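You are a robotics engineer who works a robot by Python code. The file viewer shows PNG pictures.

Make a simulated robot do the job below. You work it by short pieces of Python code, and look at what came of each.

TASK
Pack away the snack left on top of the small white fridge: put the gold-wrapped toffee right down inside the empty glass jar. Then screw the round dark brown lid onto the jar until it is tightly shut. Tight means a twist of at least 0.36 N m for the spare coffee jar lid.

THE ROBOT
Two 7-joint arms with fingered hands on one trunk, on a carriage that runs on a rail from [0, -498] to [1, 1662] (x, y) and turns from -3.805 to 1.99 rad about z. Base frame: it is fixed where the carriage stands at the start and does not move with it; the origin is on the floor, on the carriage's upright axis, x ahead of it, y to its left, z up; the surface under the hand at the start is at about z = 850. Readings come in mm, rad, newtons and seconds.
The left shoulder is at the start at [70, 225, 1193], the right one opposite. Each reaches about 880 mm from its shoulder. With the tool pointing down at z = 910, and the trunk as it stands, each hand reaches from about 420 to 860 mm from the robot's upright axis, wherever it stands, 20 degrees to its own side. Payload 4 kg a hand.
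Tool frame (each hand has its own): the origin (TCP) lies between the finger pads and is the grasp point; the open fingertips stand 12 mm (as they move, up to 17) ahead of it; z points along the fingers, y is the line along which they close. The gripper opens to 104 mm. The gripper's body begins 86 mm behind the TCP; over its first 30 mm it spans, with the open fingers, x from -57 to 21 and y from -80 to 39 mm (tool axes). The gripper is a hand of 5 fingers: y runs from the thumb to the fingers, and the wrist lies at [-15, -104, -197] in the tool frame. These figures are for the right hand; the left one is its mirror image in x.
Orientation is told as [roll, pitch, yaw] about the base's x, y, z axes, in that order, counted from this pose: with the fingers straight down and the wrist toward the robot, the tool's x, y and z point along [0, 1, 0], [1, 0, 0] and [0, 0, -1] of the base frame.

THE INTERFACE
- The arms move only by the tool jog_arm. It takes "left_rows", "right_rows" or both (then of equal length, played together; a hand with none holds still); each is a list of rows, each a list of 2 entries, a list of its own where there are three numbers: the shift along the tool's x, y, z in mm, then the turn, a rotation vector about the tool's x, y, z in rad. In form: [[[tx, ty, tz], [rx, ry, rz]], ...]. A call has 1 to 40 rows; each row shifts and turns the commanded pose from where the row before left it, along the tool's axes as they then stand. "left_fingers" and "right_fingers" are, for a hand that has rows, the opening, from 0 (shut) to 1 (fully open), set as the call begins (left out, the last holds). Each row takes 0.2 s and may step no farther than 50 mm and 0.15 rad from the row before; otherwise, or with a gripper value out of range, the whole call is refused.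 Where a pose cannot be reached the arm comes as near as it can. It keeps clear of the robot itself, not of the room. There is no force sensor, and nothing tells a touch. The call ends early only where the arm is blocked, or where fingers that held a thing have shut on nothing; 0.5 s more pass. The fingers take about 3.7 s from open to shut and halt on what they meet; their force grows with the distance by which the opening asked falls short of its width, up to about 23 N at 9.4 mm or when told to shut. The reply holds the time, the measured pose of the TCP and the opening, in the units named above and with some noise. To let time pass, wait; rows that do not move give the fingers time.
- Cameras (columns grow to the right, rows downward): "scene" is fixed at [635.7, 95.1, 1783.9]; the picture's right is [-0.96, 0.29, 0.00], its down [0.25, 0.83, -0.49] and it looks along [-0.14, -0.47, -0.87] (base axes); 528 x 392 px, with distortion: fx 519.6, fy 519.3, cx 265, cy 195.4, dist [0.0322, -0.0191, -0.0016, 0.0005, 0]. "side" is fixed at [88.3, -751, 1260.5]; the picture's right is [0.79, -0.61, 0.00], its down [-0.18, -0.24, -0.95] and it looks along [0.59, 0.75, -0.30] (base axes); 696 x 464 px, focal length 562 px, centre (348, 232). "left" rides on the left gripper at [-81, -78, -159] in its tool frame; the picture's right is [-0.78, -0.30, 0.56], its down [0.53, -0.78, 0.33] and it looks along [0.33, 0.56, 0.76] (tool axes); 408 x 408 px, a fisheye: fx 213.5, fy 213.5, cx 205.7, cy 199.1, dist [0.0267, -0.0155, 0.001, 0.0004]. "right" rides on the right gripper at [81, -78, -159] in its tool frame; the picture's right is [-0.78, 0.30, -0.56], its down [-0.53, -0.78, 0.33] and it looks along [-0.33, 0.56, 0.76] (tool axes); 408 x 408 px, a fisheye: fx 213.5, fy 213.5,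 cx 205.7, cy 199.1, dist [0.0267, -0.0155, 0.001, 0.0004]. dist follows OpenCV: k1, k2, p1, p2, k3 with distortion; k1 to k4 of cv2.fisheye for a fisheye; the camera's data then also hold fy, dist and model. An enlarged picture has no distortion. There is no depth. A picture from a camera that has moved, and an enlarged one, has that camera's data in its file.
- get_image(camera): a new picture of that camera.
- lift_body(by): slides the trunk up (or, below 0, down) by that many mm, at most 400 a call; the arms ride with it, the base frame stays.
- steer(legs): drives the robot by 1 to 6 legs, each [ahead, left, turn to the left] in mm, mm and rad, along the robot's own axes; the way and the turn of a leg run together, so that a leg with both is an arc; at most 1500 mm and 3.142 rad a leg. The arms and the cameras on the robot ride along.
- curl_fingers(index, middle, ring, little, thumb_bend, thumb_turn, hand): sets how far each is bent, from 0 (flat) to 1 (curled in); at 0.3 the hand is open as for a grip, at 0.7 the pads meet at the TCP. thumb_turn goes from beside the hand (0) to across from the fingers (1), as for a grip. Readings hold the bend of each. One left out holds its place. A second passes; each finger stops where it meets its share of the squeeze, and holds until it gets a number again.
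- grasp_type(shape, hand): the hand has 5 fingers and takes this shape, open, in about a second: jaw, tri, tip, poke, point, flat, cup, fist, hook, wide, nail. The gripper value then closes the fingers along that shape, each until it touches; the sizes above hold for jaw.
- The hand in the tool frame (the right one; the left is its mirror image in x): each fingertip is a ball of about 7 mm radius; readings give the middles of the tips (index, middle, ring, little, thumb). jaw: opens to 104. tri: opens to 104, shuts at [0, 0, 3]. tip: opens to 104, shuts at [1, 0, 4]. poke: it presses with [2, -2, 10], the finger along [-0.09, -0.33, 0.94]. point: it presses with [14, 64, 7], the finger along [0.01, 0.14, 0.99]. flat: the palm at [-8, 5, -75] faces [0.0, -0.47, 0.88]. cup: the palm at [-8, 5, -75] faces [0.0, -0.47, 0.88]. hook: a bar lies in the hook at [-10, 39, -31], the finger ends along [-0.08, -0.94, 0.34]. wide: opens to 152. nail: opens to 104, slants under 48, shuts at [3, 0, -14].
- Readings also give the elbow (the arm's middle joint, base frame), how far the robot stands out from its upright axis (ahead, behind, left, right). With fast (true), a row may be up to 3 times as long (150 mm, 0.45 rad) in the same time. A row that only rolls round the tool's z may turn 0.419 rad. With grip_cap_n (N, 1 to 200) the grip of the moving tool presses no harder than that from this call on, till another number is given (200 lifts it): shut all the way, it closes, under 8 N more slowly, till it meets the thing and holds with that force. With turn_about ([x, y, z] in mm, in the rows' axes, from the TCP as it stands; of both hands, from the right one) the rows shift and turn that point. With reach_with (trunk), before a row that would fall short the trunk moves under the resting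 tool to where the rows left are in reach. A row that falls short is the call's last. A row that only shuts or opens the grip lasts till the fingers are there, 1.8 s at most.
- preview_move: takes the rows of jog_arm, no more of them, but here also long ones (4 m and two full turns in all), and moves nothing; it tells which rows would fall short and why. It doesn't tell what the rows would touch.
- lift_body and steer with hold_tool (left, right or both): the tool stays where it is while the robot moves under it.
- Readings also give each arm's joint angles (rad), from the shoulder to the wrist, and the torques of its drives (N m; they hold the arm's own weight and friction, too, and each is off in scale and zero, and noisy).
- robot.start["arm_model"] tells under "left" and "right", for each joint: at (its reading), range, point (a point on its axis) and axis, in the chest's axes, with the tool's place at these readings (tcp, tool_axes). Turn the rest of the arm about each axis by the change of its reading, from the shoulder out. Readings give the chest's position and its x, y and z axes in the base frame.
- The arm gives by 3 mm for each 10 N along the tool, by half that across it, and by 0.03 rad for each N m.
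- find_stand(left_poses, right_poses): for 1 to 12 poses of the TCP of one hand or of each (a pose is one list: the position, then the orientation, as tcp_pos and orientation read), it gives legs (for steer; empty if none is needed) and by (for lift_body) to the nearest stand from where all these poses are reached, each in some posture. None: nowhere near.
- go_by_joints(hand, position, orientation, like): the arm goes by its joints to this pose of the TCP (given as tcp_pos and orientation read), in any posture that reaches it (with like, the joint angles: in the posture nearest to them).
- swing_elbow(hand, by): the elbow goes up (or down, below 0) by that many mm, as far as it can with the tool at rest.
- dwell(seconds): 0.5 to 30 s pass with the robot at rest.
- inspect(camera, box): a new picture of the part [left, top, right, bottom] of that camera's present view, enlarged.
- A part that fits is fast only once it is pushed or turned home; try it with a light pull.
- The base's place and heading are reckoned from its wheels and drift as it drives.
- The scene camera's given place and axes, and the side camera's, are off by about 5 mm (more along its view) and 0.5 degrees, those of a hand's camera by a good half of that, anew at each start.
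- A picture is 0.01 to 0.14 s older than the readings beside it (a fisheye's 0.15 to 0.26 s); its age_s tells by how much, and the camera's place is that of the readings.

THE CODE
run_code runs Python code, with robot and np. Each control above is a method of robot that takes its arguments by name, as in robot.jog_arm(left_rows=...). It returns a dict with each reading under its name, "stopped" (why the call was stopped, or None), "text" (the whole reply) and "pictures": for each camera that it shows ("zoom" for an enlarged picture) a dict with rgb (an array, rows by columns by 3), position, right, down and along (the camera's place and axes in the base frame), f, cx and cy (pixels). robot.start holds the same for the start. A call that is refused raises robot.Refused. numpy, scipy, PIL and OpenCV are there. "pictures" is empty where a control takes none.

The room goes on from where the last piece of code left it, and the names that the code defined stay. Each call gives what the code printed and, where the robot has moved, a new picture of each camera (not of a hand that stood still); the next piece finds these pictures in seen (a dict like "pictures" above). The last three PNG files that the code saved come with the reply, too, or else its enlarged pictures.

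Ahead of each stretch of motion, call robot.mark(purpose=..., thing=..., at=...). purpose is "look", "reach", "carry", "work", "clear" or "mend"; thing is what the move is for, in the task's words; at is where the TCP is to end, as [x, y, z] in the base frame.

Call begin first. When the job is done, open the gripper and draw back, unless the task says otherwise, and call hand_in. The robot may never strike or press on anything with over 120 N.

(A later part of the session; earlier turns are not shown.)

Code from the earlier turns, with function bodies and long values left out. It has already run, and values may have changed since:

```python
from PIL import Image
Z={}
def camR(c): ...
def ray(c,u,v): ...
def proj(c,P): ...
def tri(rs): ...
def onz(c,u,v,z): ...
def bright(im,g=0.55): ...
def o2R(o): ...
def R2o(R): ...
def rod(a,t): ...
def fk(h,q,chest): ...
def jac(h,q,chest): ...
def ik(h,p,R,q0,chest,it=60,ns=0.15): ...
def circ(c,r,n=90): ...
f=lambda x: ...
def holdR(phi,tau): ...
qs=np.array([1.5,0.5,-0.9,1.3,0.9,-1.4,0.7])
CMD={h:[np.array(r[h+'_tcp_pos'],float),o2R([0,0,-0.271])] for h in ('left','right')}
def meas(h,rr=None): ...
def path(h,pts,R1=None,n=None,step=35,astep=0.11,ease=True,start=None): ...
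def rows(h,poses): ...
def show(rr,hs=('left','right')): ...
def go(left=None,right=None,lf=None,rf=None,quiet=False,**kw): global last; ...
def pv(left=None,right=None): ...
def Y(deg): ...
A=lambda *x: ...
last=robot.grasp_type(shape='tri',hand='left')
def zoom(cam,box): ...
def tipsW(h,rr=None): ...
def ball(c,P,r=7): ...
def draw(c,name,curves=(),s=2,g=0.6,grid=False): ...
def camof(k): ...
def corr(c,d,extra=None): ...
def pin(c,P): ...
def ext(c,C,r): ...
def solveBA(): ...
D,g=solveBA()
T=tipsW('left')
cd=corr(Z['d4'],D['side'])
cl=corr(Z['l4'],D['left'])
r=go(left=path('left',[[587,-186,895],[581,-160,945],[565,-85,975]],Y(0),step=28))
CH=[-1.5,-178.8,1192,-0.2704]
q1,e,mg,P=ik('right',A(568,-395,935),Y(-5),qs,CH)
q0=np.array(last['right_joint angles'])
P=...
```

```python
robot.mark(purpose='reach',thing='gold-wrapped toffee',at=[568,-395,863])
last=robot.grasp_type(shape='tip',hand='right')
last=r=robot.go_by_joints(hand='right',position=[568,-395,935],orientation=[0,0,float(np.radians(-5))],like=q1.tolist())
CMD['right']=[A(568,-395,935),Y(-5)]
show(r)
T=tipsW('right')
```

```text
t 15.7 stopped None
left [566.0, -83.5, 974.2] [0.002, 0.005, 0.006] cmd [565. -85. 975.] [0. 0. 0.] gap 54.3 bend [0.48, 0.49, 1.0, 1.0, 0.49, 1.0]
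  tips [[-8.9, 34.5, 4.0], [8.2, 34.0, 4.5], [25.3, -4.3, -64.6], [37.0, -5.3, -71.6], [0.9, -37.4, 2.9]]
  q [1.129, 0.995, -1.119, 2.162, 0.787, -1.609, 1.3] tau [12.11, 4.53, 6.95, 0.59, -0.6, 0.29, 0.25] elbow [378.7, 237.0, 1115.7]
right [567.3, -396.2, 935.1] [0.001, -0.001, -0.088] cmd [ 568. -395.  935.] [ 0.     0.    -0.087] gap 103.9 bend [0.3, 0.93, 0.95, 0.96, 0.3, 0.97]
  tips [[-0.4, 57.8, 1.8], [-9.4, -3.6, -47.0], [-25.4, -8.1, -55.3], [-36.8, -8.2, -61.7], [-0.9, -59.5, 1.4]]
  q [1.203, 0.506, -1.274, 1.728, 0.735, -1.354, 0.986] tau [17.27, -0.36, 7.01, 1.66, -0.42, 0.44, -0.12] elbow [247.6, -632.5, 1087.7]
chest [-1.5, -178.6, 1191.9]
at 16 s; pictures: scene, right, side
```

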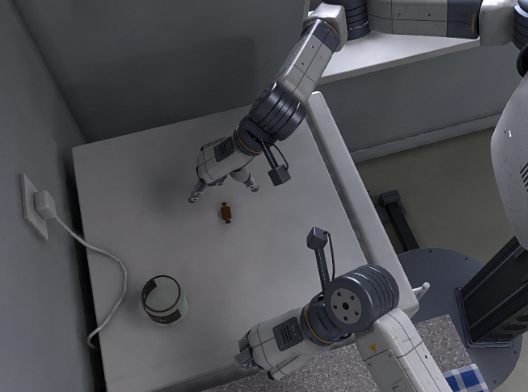

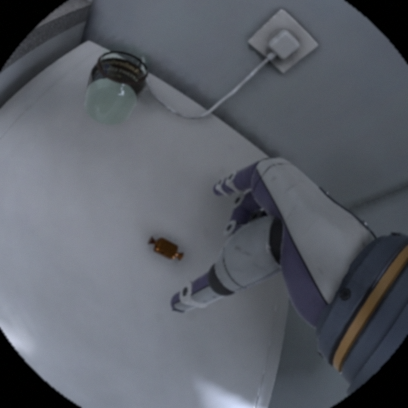

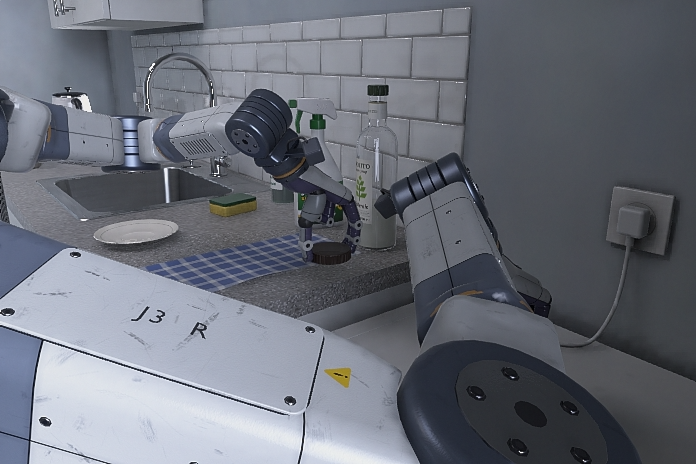

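```python
Z['r6_t']=zoom('right',[135,170,255,320]);Z['r6_jar']=zoom('right',[70,40,165,135]);Z['s6']=zoom('scene',[180,165,268,230])
TOF=A(567.7,-395,857)
def tofc(c,yaw=85):
    u=A(np.cos(np.radians(yaw)),np.sin(np.radians(yaw)),0);return c+np.outer(np.linspace(-22,22,23),u)
c1=corr(Z['r6_t'],D['right']);c2=corr(Z['r6_jar'],D['right']);c3=corr(Z['s6'],D['scene'])
Image.fromarray(np.hstack([draw(c1,None,[ball(c1,T[0]),ball(c1,T[4]),tofc(TOF),ball(c1,TOF,1)]),draw(c2,None,[circ([718.7,-238.9,927.2],33.3)])])).save('a.png')
draw(c3,'b.png',[ball(c3,T[0]),ball(c3,T[4]),tofc(TOF)]);
pv(right=[(A(568,-395,863),Y(-5)),(A(719,-239,965),Y(10)),(A(719,-239,935),Y(10)),(A(719,-239,965),Y(10)),(A(680,-330,930),holdR(65,18)),(A(719,-239,898),holdR(65,18))]);
```

```text
every row is in reach
right fingertips at the last pose, as now bent (base frame): [[772.0, -262.0, 897.0], [695.0, -280.0, 904.0], [686.0, -290.0, 891.0], [682.0, -299.0, 882.0], [665.0, -212.0, 897.0]]
at 16 s; pictures: scene, side, a.png, b.png
```

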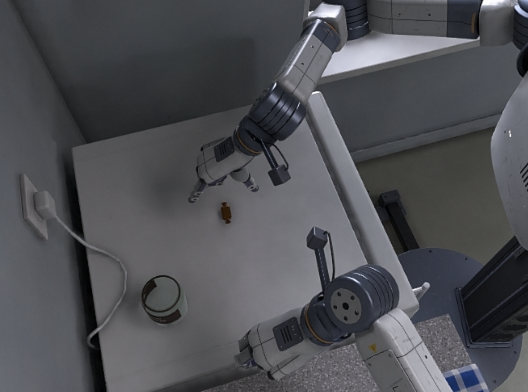

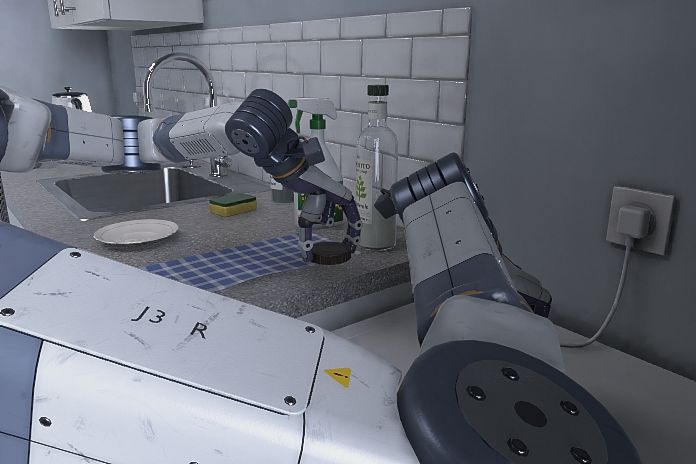

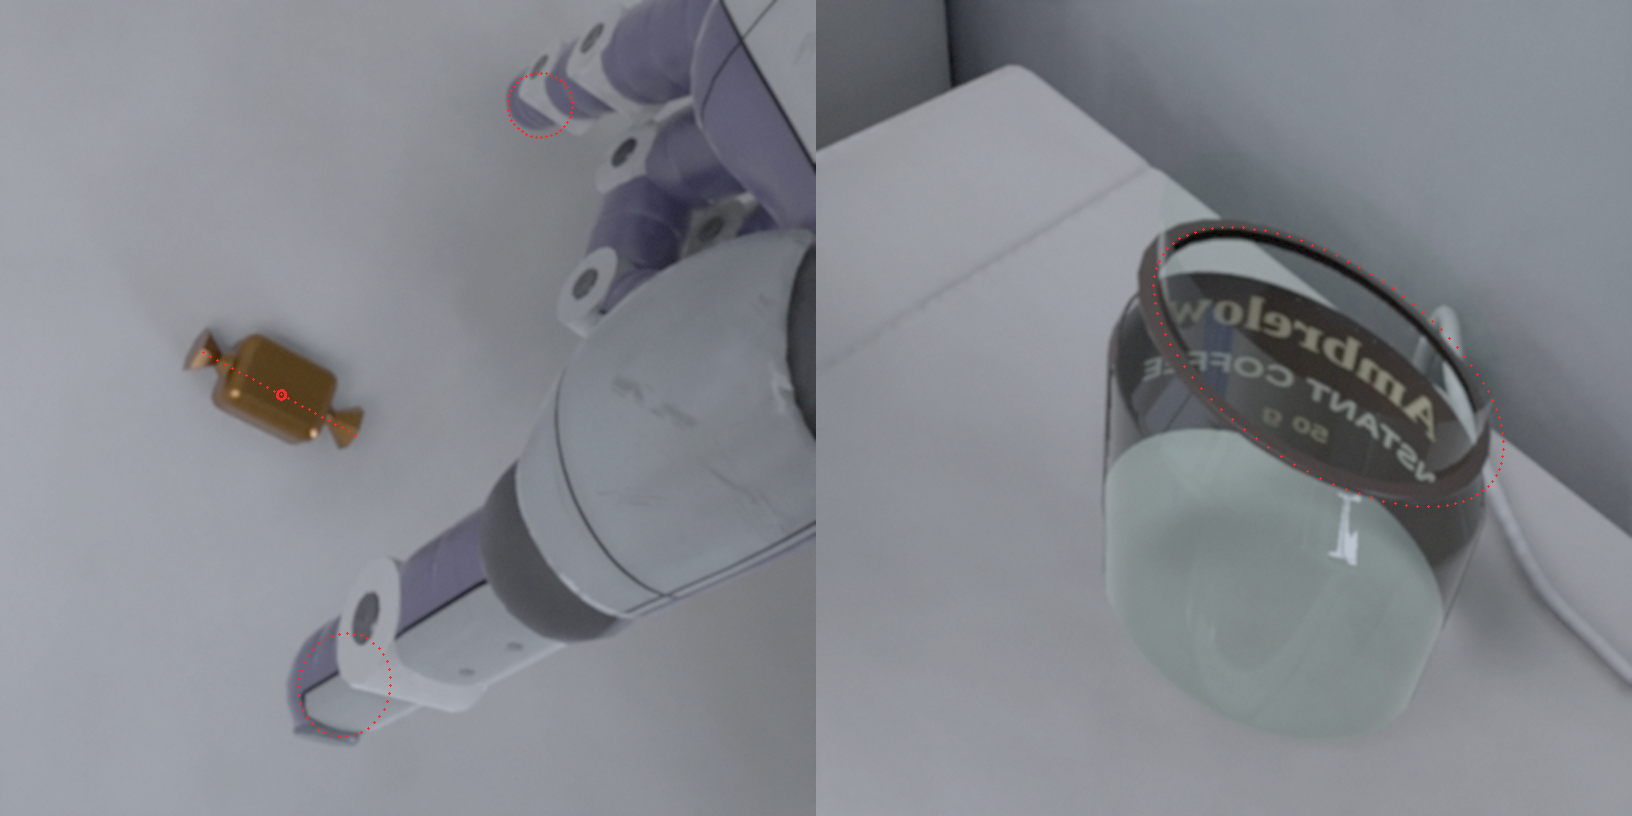

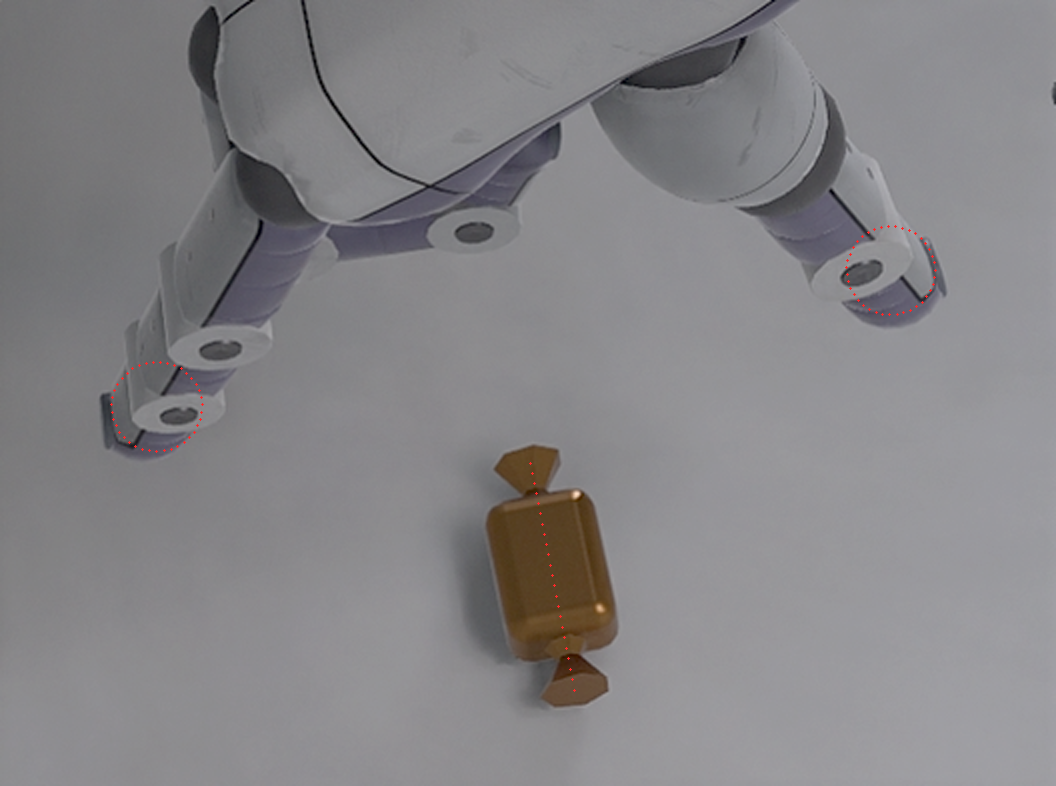

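```python
CMD['right']=[A(567.5,-395.9,935.1),Y(-5)]
r=go(right=path('right',[568.5,-394.6,863],n=9),rf=0.38)
Z['r7']=zoom('right',[140,190,240,290]);T=tipsW('right');c1=corr(Z['r7'],D['right'])
draw(c1,'a.png',[ball(c1,T[0]),ball(c1,T[4]),tofc(TOF),ball(c1,TOF,1)]);print(T)
```

```text
t 17.8 stopped None
right [568.0, -393.9, 861.4] [0.001, -0.001, -0.088] cmd [ 568.5 -394.6  863. ] [ 0.     0.    -0.087] gap 38.2 bend [0.54, 0.93, 0.95, 0.96, 0.56, 1.0]
  tips [[-0.2, 27.0, 4.5], [-9.4, -3.6, -47.0], [-25.4, -7.1, -54.7], [-35.4, -8.1, -61.4], [0.1, -27.1, 3.4]]
  q [1.086, 0.489, -1.318, 1.662, 0.616, -1.239, 1.005] tau [17.45, 0.34, 6.67, 2.65, -0.56, 0.49, -0.04] elbow [234.8, -625.6, 1052.7]
chest [-1.5, -178.8, 1191.9]
[[ 594.883 -396.468  856.927]
 [ 563.537 -402.99   908.387]
 [ 558.636 -418.627  916.067]
 [ 556.754 -428.507  922.756]
 [ 541.017 -391.416  857.973]]
at 18 s; pictures: scene, right, side, a.png
```

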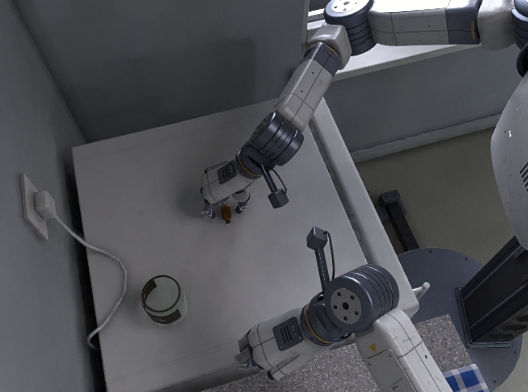

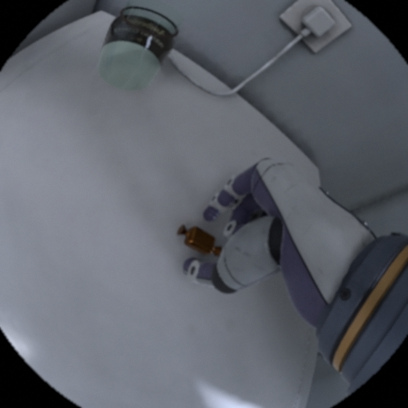

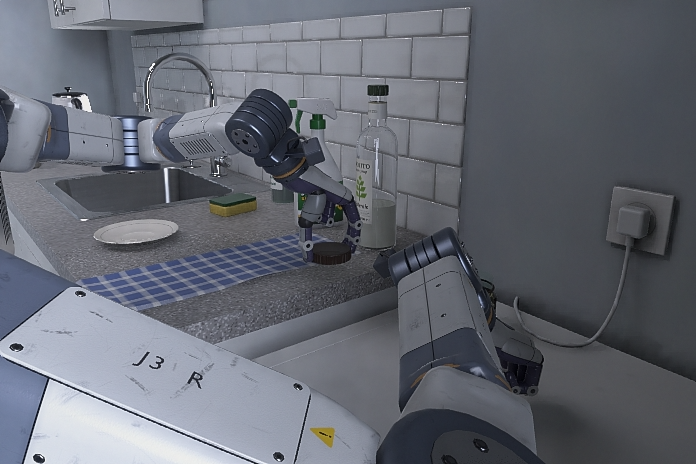

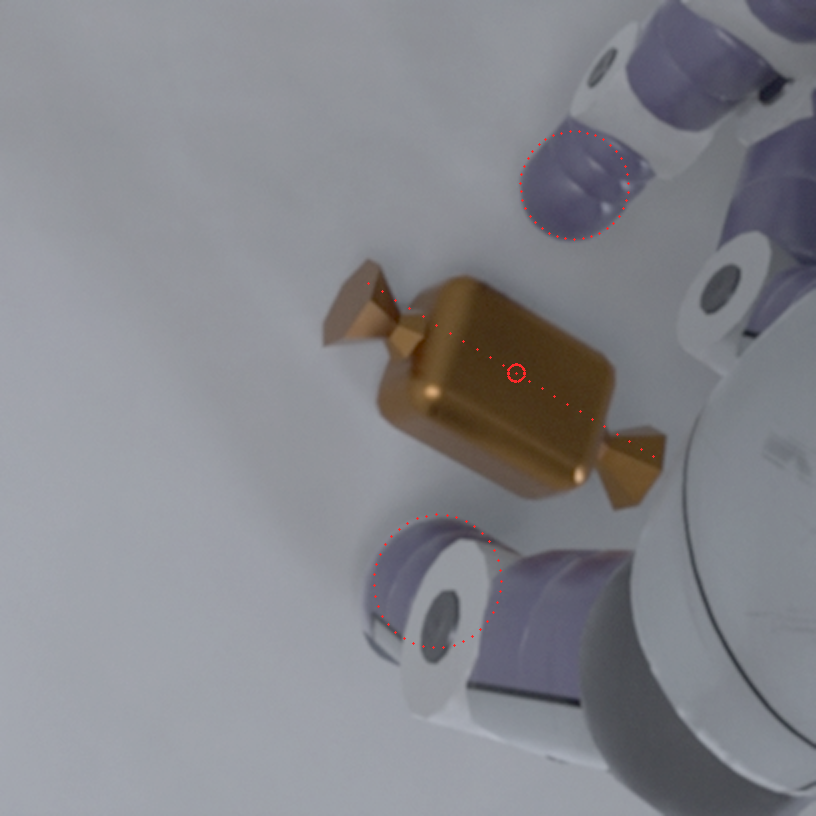

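```python
r=go(right=[tuple(CMD['right'])],rf=0.0,grip_cap_n=8)
Z['r8']=zoom('right',[140,190,240,290]);T=tipsW('right');c1=corr(Z['r8'],D['right'])
draw(c1,'a.png',[ball(c1,T[0]),ball(c1,T[4]),tofc(TOF),ball(c1,TOF,1)]);print(T)
Z['s8']=zoom('scene',[180,165,268,230]);c3=corr(Z['s8'],D['scene']);draw(c3,'b.png',[ball(c3,T[0]),ball(c3,T[4]),tofc(TOF)]);
r8=r;print(r['left_finger_gap'])
```

```text
t 19.5 stopped None
right [568.1, -394.3, 861.7] [0.001, -0.001, -0.088] cmd [ 568.5 -394.6  863. ] [ 0.     0.    -0.087] gap 14.8 bend [0.63, 0.97, 0.99, 1.0, 0.65, 1.0]
  tips [[1.2, 15.0, 4.2], [-9.7, -2.9, -52.8], [-24.2, -7.3, -60.6], [-35.9, -7.2, -67.0], [0.0, -14.3, 2.8]]
  q [1.086, 0.489, -1.318, 1.663, 0.616, -1.239, 1.005] tau [17.64, -0.29, 6.52, 2.23, -0.5, 0.36, -0.1] elbow [234.8, -625.6, 1052.7]
chest [-1.5, -178.8, 1191.9]
[[ 583.152 -394.419  857.516]
 [ 564.301 -403.756  914.487]
 [ 558.636 -417.82   922.268]
 [ 557.7   -429.489  928.657]
 [ 553.858 -393.041  858.886]]
54.3
at 20 s; pictures: scene, right, side, a.png, b.png
```

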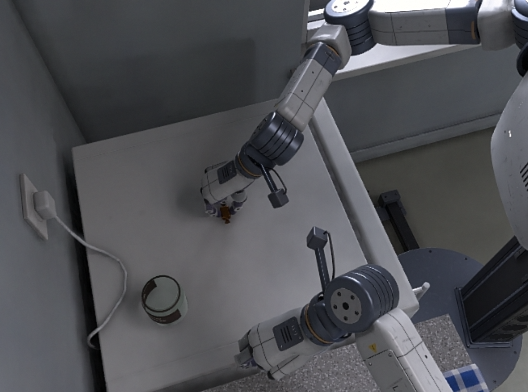

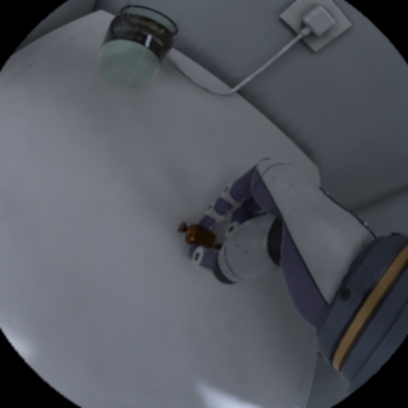

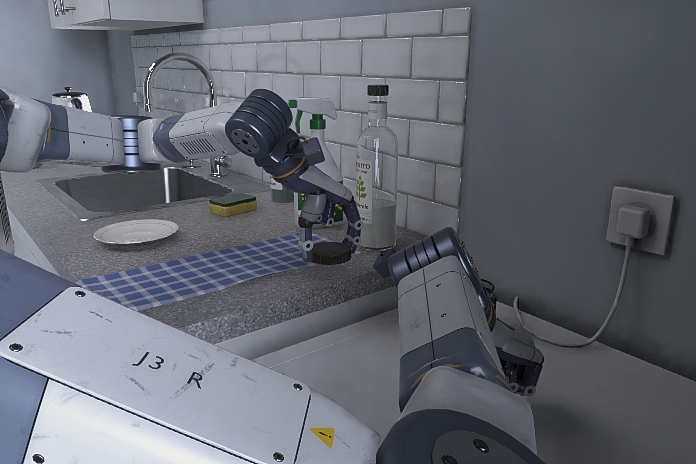

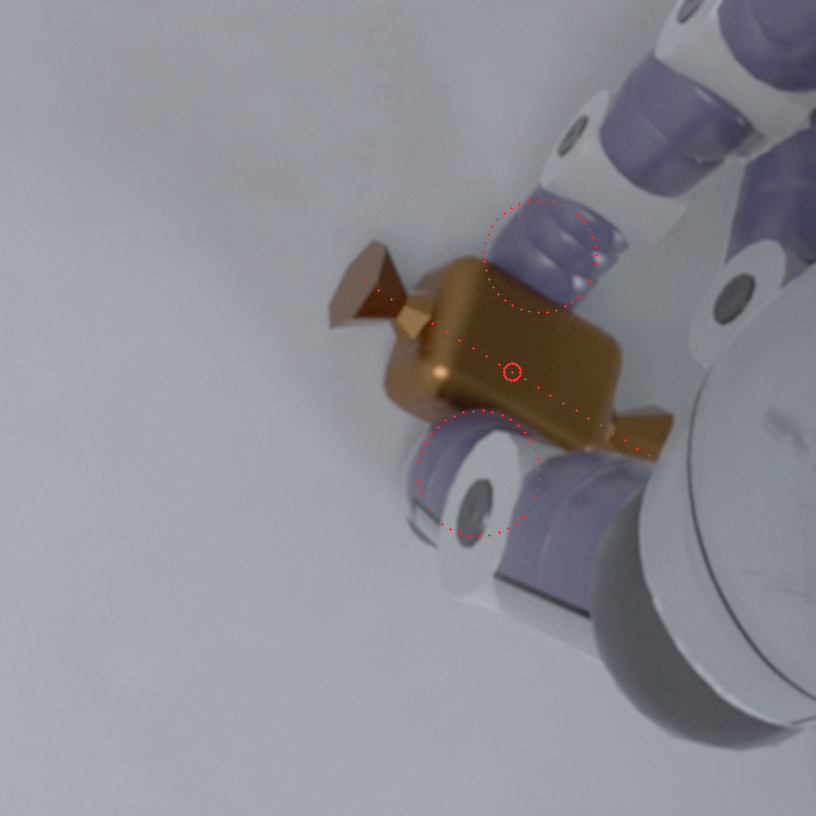

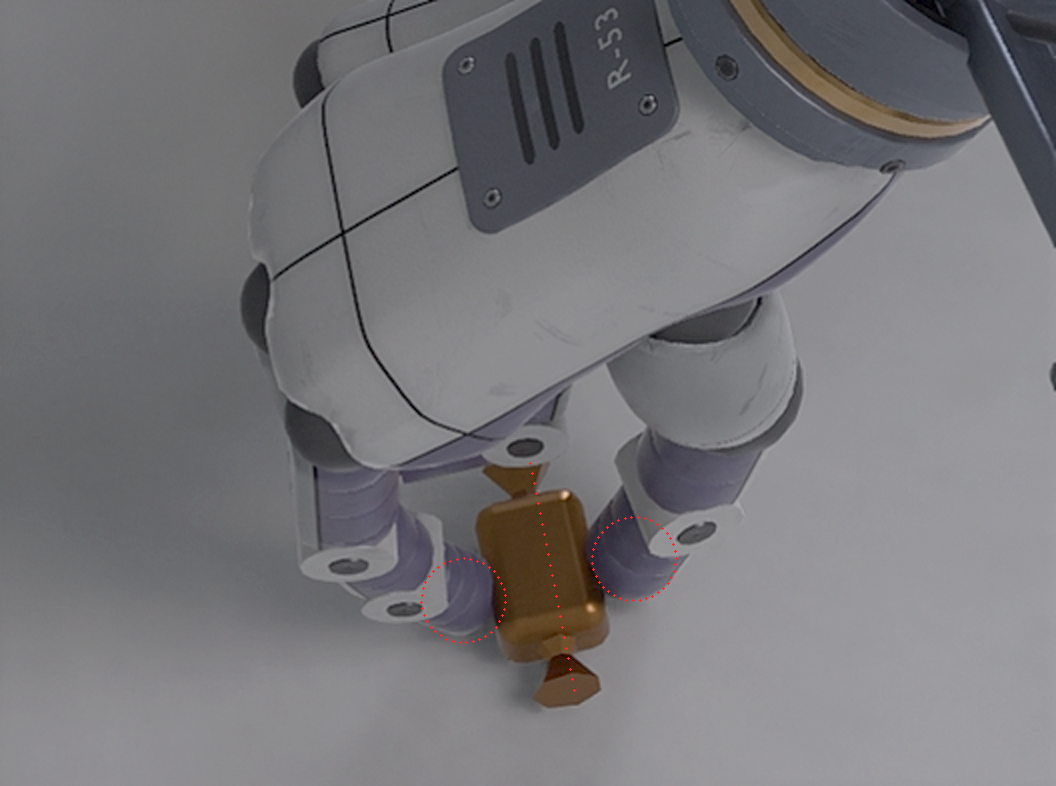

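```python
p,R=meas('right')
for nm,a,b in [('index DIP',(575,136),(404,609)),('index PIP',(692,8),(349,566)),('thumb IP',(475,512),(696,532)),('mid DIP',(735,298),(525,447))]:
    P,e=tri([ray(c1,a[0]/2,a[1]/2),ray(c3,b[0]/2,b[1]/2)]);print(nm,R.T@(P-p),e)
robot.mark(purpose='carry',thing='gold-wrapped toffee',at=[719,-239,938])
r=go(right=path('right',[[570,-393,890],[615,-345,950],[680,-278,975],[719,-239,966]],Y(15),step=27))
Z['r9']=zoom('right',[115,170,255,310]);T=tipsW('right');c1=corr(Z['r9'],D['right'])
J=A(718.7,-238.9,927.2)
draw(c1,'a.png',[ball(c1,T[0]),circ(J,33.3),circ(J+[0,0,15],30.4)]);print(T)
Z['s9']=zoom('scene',[115,255,225,337]);c3=corr(Z['s9'],D['scene']);draw(c3,'b.png',[ball(c3,T[0]),ball(c3,T[4]),circ(J,33.3),circ(J+[0,0,15],30.4)]);
r9=r
```

```text
index DIP [ 7.591 24.896 -7.727] [0.295678603354307, 0.2956786033543186]
index PIP [ 10.365  32.381 -30.825] [0.3769979895347486, 0.37699798953472197]
thumb IP [  6.515 -24.629 -13.432] [0.4564578483262501, 0.45645784832622566]
mid DIP [ -3.44    1.027 -34.054] [0.600688232693655, 0.6006882326936915]
t 22.1 stopped None
right [718.8, -239.1, 967.2] [0.001, 0.001, 0.261] cmd [ 719. -239.  966.] [0.    0.    0.262] gap 14.7 bend [0.63, 1.0, 1.0, 1.0, 0.65, 1.0]
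  tips [[1.2, 15.0, 4.2], [-8.1, -2.1, -57.7], [-25.1, -3.7, -65.6], [-37.1, -5.6, -70.3], [0.0, -14.3, 2.8]]
  q [1.429, -0.134, -1.351, 0.742, 1.073, -1.019, 0.382] tau [21.29, -1.18, 4.36, 1.48, -0.23, 0.76, -0.06] elbow [346.7, -440.4, 1149.5]
chest [-1.5, -178.9, 1192.1]
[[ 732.977 -234.067  962.986]
 [ 718.932 -247.508 1024.894]
 [ 721.783 -264.351 1032.779]
 [ 723.049 -276.438 1037.468]
 [ 704.981 -242.788  964.414]]
at 22 s; pictures: scene, right, side, a.png, b.png
```

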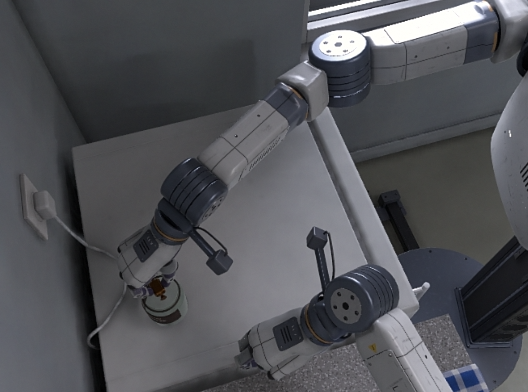

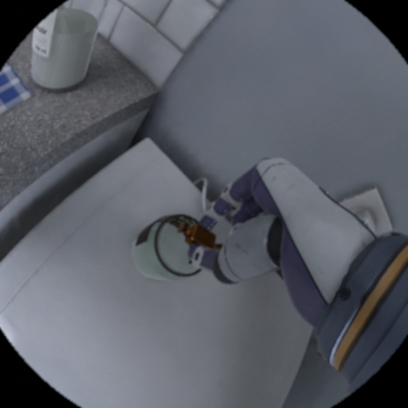

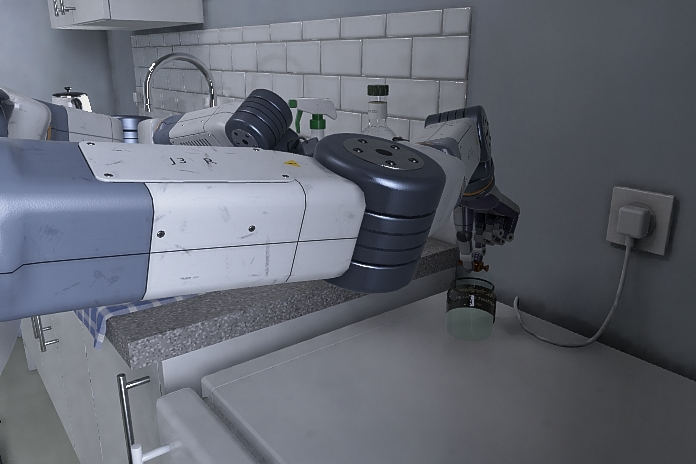

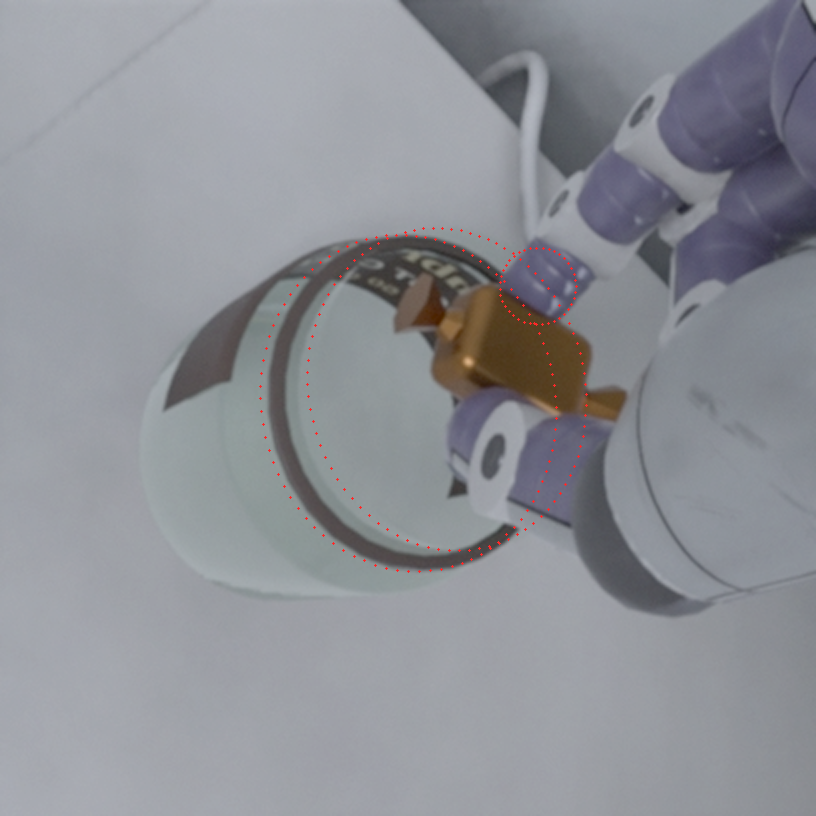

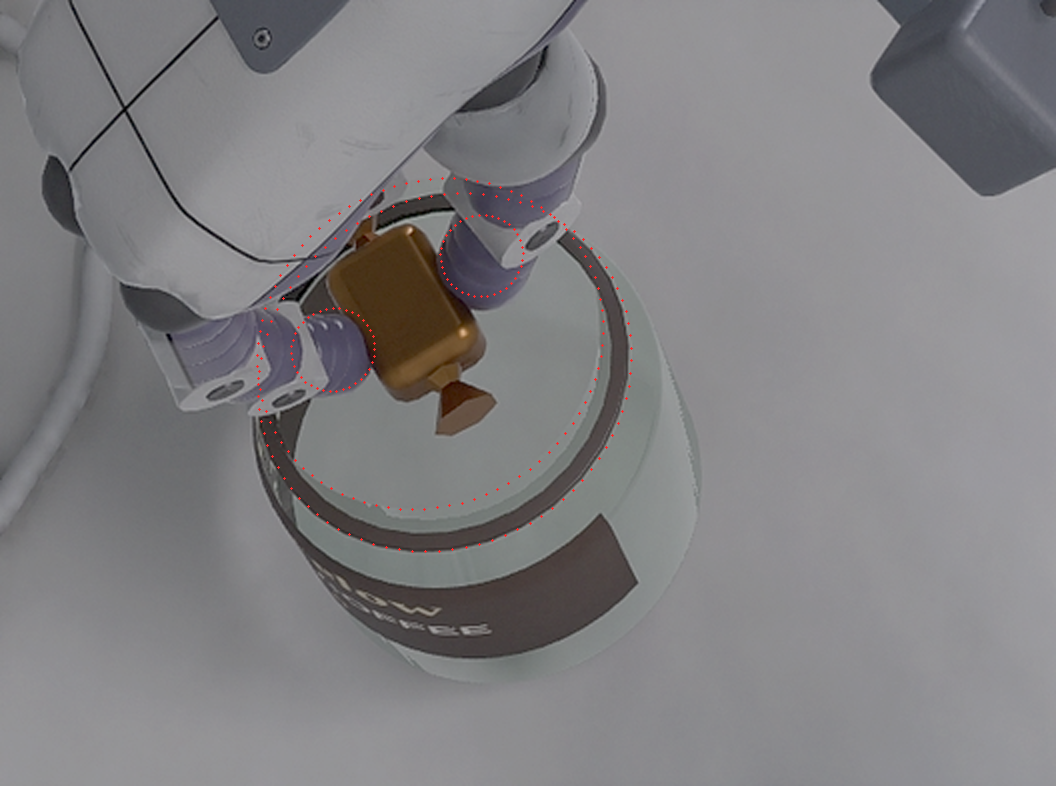

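```python
r=go(right=path('right',[718.6,-239.3,945],n=2))
Z['d10']=zoom('side',[415,245,531,345]);T=tipsW('right');c2=corr(Z['d10'],D['side'])
draw(c2,'a.png',[ball(c2,T[0]),ball(c2,T[4]),circ(J,33.3),circ(J+[0,0,15],30.4)]);print(T)
Z['r10']=zoom('right',[130,170,270,310]);c1=corr(Z['r10'],D['right'])
draw(c1,'b.png',[ball(c1,T[0]),circ(J,33.3)]);
```

```text
t 22.9 stopped None
right [719.3, -239.3, 945.9] [0.001, 0.0, 0.259] cmd [ 718.6 -239.3  945. ] [0.    0.    0.262] gap 14.7 bend [0.63, 1.0, 1.0, 1.0, 0.65, 1.0]
  tips [[1.2, 15.0, 4.2], [-8.1, -2.1, -57.7], [-25.1, -3.7, -65.6], [-37.1, -5.6, -70.3], [1.8, -14.0, 2.7]]
  q [1.428, -0.133, -1.433, 0.73, 1.122, -0.96, 0.4] tau [20.89, -1.81, 4.56, 0.55, -0.26, 0.77, -0.06] elbow [342.8, -440.5, 1148.2]
chest [-1.5, -178.8, 1191.8]
[[ 733.491 -234.294  941.701]
 [ 719.359 -247.723 1003.592]
 [ 722.169 -264.574 1011.475]
 [ 723.407 -276.665 1016.163]
 [ 705.305 -241.143  943.202]]
at 23 s; pictures: scene, right, side, a.png, b.png
```

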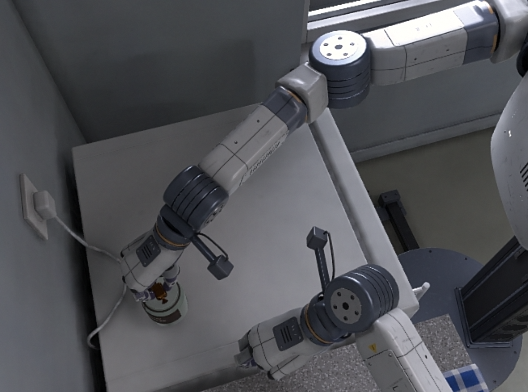

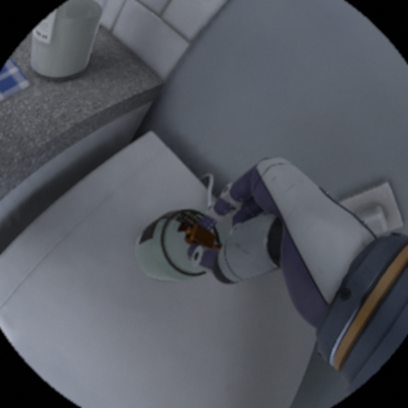

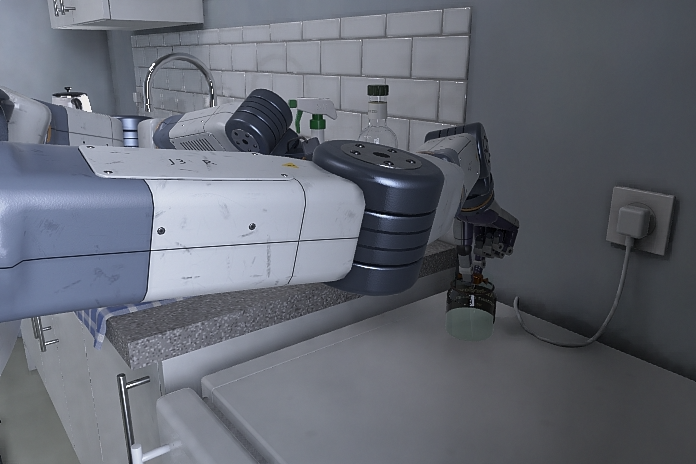

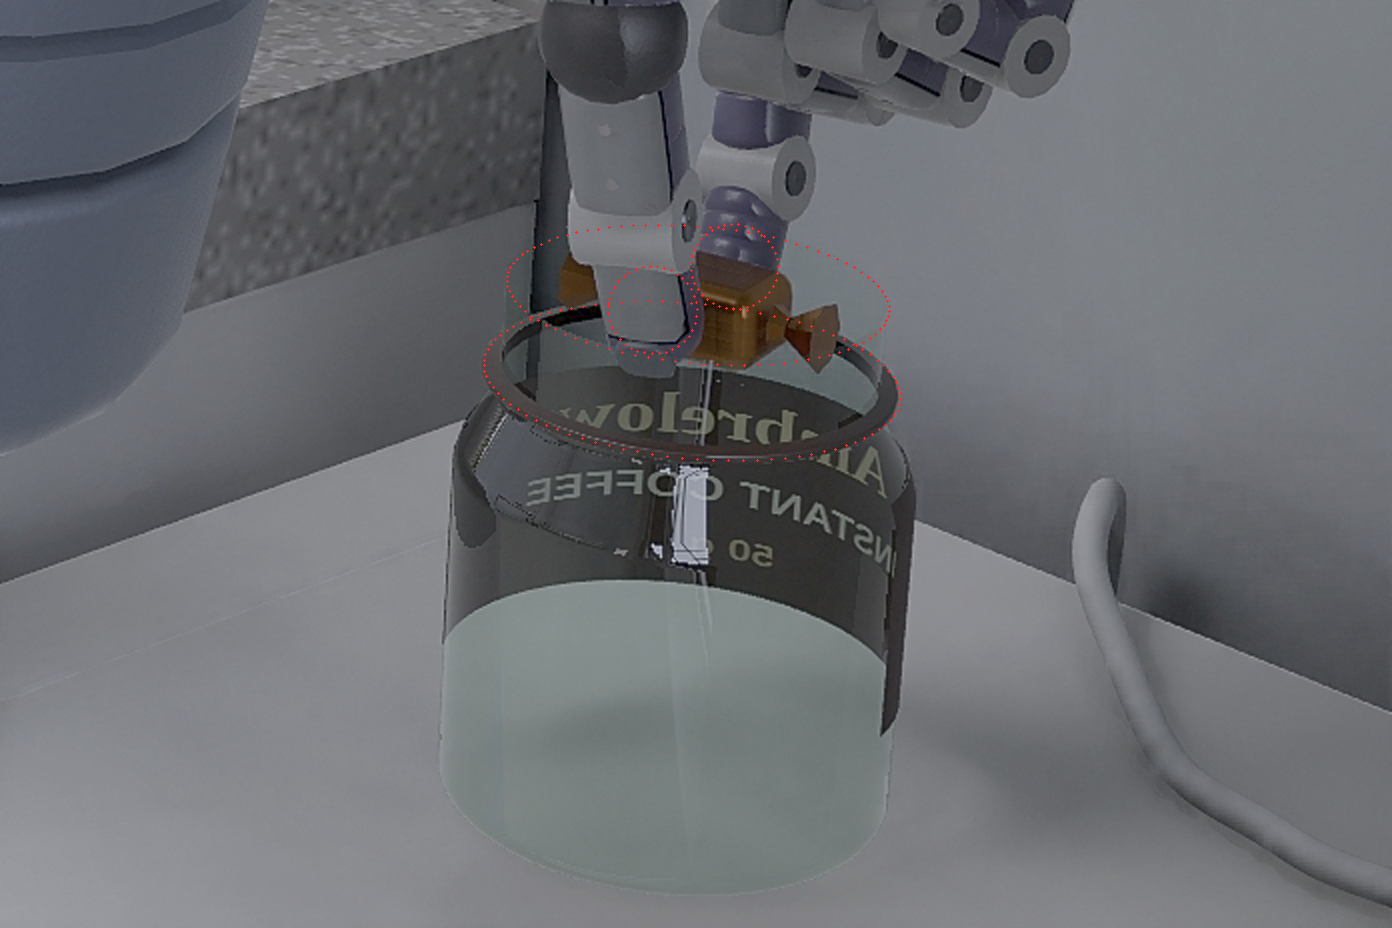

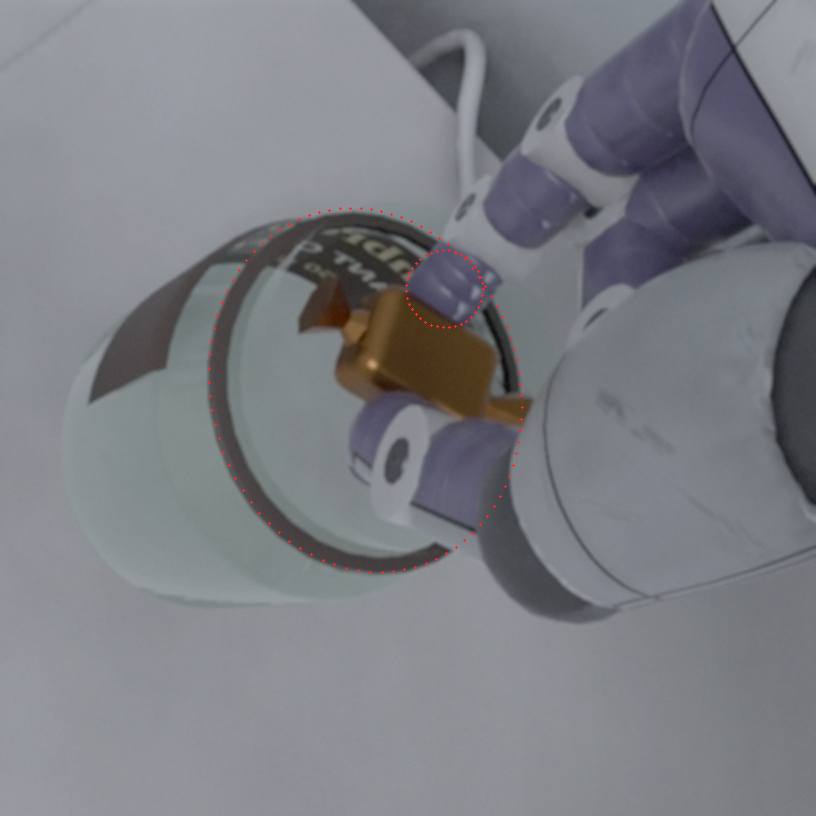

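```python
robot.mark(purpose='clear',thing='gold-wrapped toffee',at=[719,-239,945])
r=go(right=[tuple(CMD['right'])],rf=0.245)
Z['d11']=zoom('side',[415,245,531,345]);T=tipsW('right');c2=corr(Z['d11'],D['side'])
draw(c2,'a.png',[circ(J,33.3),circ([J[0],J[1],912],37),circ([J[0],J[1],851],37)]);print(T)
```

```text
t 24.5 stopped None
right [719.0, -239.0, 946.4] [0.001, 0.0, 0.259] cmd [ 718.6 -239.3  945. ] [0.    0.    0.262] gap 27.0 bend [0.61, 1.0, 1.0, 1.0, 0.6, 1.0]
  tips [[0.5, 18.5, 3.6], [-8.1, -2.1, -57.7], [-25.1, -3.7, -65.6], [-37.1, -5.6, -70.3], [0.6, -18.0, 1.5]]
  q [1.428, -0.133, -1.431, 0.731, 1.121, -0.962, 0.4] tau [20.84, -1.3, 4.18, 1.34, -0.12, 0.51, -0.07] elbow [342.8, -440.5, 1148.2]
chest [-1.8, -178.8, 1191.8]
[[ 736.754 -233.775  942.801]
 [ 719.059 -247.423 1004.092]
 [ 721.869 -264.274 1011.975]
 [ 723.107 -276.365 1016.663]
 [ 701.446 -243.029  944.901]]
at 24 s; pictures: scene, right, side, a.png
```

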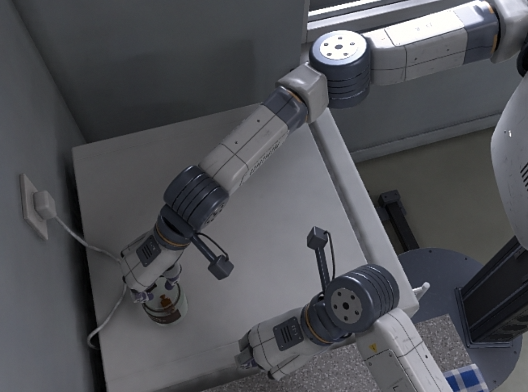

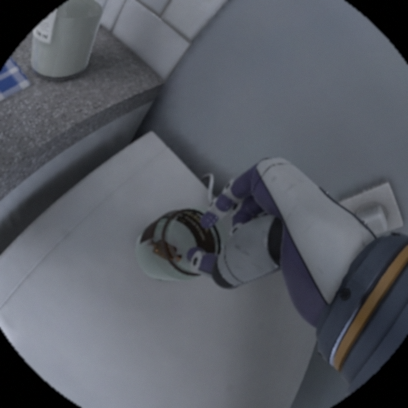

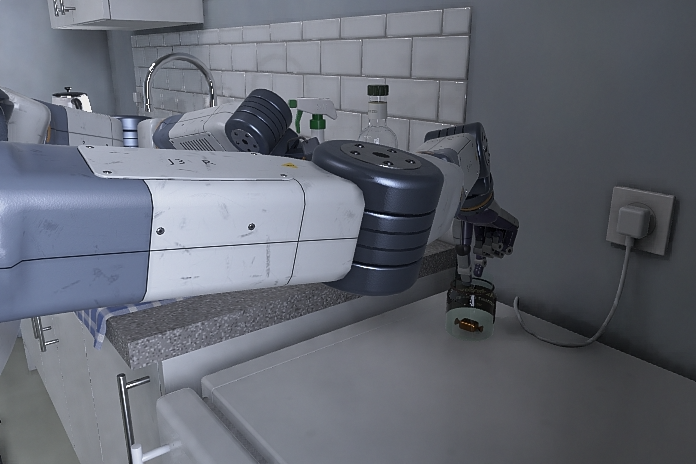

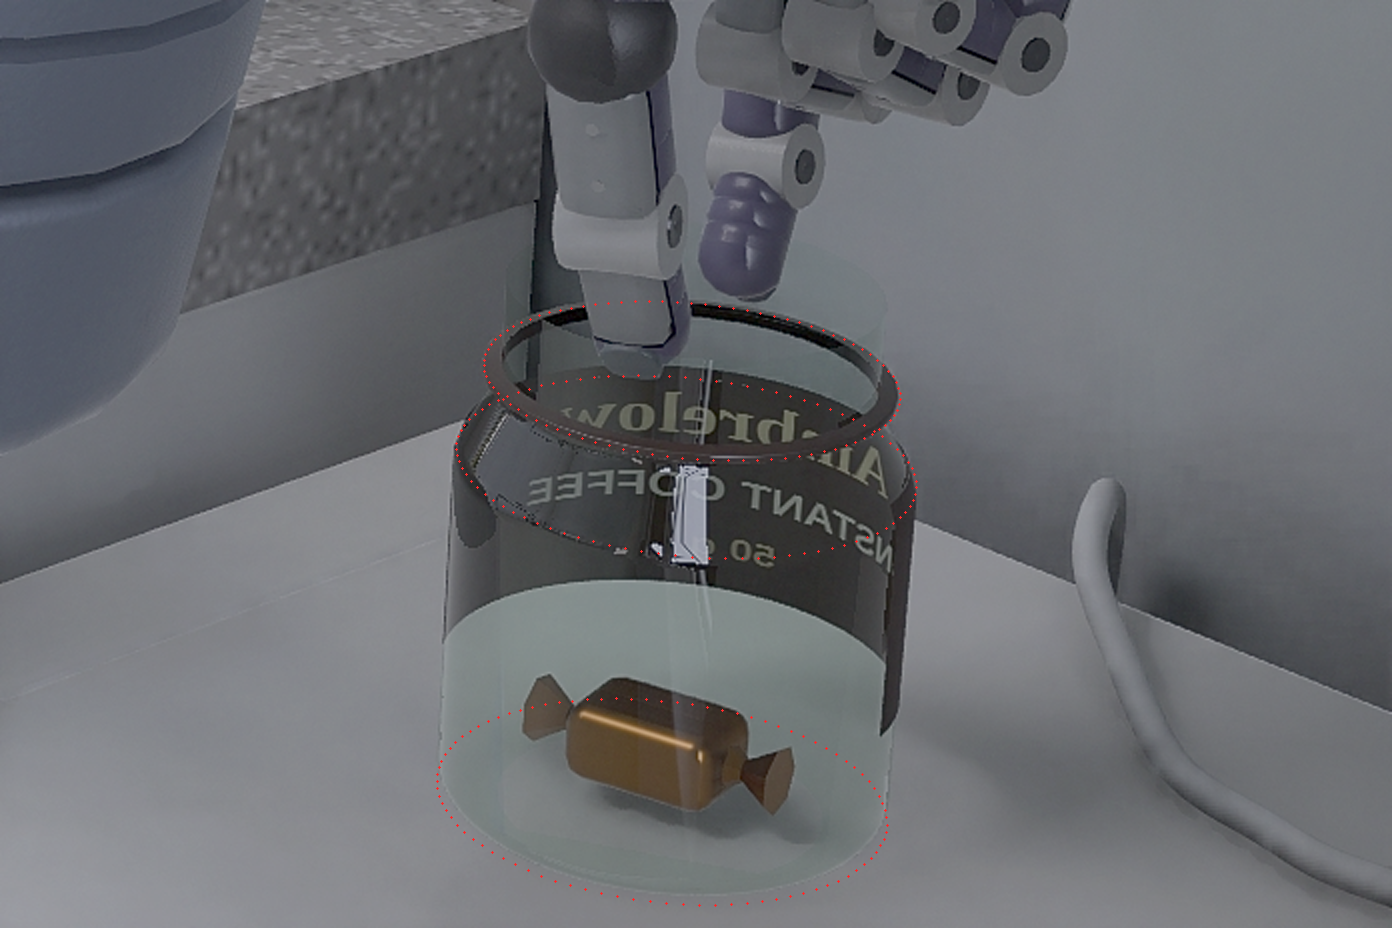

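```python
def simpath(h,poses,q=None,every=2):
    q=np.array(last[h+'_joint angles'] if q is None else q)
    for i,(p,R) in enumerate(poses):
        q,e,mg,P=ik(h,p,R,q,CH,it=10,ns=0.0)
        cam=p+R@A(81 if h=='right' else -81,-78,-159)
        if i%every==0 or i==len(poses)-1:print(i,p.round(),q.round(2),round(e,1),'elb',P[3].round(),'wr',P[5].round(),'cam',cam.round())
    return q
PHI=52;RH=holdR(PHI,18);ua=A(np.cos(np.radians(PHI)),np.sin(np.radians(PHI)),0)
HOLD=A(718.7,-239,898)+1.5*ua
PRE=HOLD-75*ua+[0,0,22]
ps=path('right',[718,-240,962],n=1)
ps+=path('right',[A(719,-239,972)-25*ua,A(719,-239,960)-62*ua,PRE],RH,start=ps[-1])
print(len(ps),max(np.linalg.norm(x[1]) for x in rows('right',ps)))
simpath('right',ps+[(HOLD,RH)])
pv(right=ps+[(HOLD,RH)]);
```

```text
15 0.13537161480086288
0 [ 718. -240.  962.] [ 1.45 -0.13 -1.42  0.74  1.14 -0.99  0.39] 0.0 elb [ 343. -442. 1155.] wr [ 621. -282. 1159.] cam [ 622. -182. 1121.]
2 [ 712. -248.  968.] [ 1.43 -0.02 -1.4   0.9   1.1  -0.95  0.57] 0.0 elb [ 337. -479. 1146.] wr [ 606. -306. 1156.] cam [ 616. -202. 1131.]
4 [ 704. -259.  972.] [ 1.37  0.11 -1.37  1.09  1.03 -0.88  0.81] 0.0 elb [ 322. -522. 1128.] wr [ 583. -337. 1144.] cam [ 605. -232. 1138.]
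6 [ 692. -274.  969.] [ 1.27  0.25 -1.32  1.28  0.88 -0.78  1.1 ] 0.0 elb [ 298. -562. 1097.] wr [ 553. -369. 1116.] cam [ 588. -270. 1134.]
8 [ 681. -287.  961.] [ 1.12  0.33 -1.23  1.41  0.67 -0.69  1.4 ] 0.0 elb [ 268. -584. 1055.] wr [ 522. -391. 1079.] cam [ 570. -304. 1119.]
10 [ 677. -293.  949.] [ 0.93  0.34 -1.09  1.47  0.42 -0.62  1.66] 0.0 elb [ 238. -580. 1005.] wr [ 499. -396. 1037.] cam [ 555. -327. 1097.]
12 [ 674. -296.  933.] [ 0.75  0.29 -0.94  1.48  0.19 -0.56  1.84] 0.0 elb [ 209. -556.  958.] wr [ 482. -392.  996.] cam [ 542. -342. 1069.]
14 [ 673. -297.  920.] [ 0.62  0.22 -0.82  1.46  0.03 -0.5   1.95] 0.0 elb [ 189. -527.  928.] wr [ 473. -384.  967.] cam [ 534. -348. 1046.]
15 [ 720. -238.  898.] [ 0.68 -0.01 -0.8   1.14 -0.1  -0.39  1.96] 0.0 elb [ 227. -457.  936.] wr [ 519. -325.  945.] cam [ 580. -289. 1024.]
every row is in reach
right fingertips at the last pose, as now bent (base frame): [[736.0, -245.0, 898.0], [683.0, -281.0, 909.0], [674.0, -290.0, 895.0], [668.0, -296.0, 885.0], [707.0, -224.0, 899.0]]
at 24 s; pictures: scene, side
```

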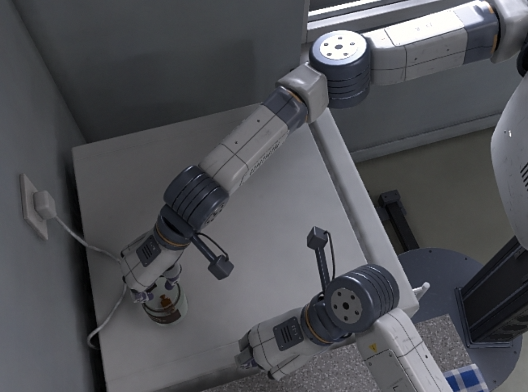

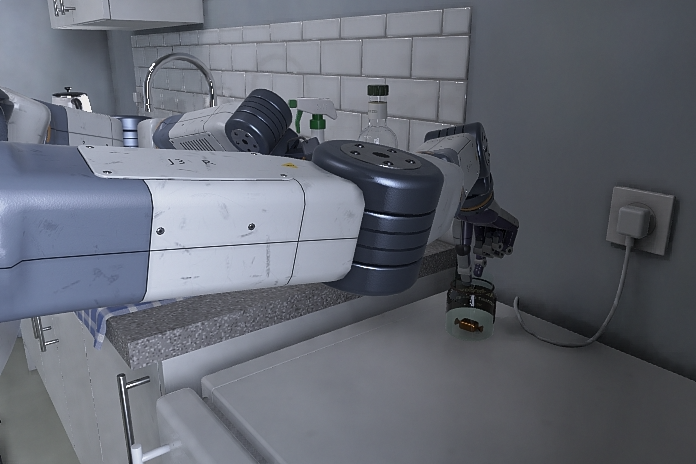

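```python
robot.mark(purpose='reach',thing='glass jar',at=HOLD.round().tolist())
r=go(right=ps,grip_cap_n=200,quiet=True)
if not r['stopped']:
    last=r=robot.grasp_type(shape='jaw',hand='right')
show(r)
```

```text
t 28.8 stopped None
left [564.7, -82.9, 974.6] [0.002, 0.005, 0.006] cmd [565. -85. 975.] [0. 0. 0.] gap 53.7 bend [0.48, 0.49, 1.0, 1.0, 0.51, 1.0]
  tips [[-9.3, 36.0, 3.7], [8.7, 34.9, 4.2], [25.3, -4.3, -64.6], [37.0, -5.3, -71.6], [-0.4, -38.2, 2.6]]
  q [1.127, 0.995, -1.121, 2.162, 0.785, -1.607, 1.3] tau [12.51, 4.11, 6.61, 0.65, -0.64, 0.24, 0.29] elbow [379.6, 237.1, 1116.8]
right [672.8, -295.7, 919.2] [1.255, -0.003, -0.664] cmd [ 673.449 -296.919  920.   ] [ 1.257  0.    -0.663] gap 93.8 bend [0.33, 0.36, 0.35, 0.4, 0.34, 0.98]
  tips [[4.6, 54.3, 3.7], [-11.2, 52.2, 4.0], [-28.3, 52.3, 2.4], [-43.0, 48.2, -15.1], [0.1, -59.6, 1.4]]
  q [0.618, 0.22, -0.827, 1.461, 0.014, -0.501, 1.96] tau [16.36, -1.76, 3.98, 5.9, -0.38, 0.95, -0.17] elbow [187.2, -528.4, 927.7]
chest [-1.5, -178.9, 1192.7]
at 29 s; pictures: scene, right, side
```

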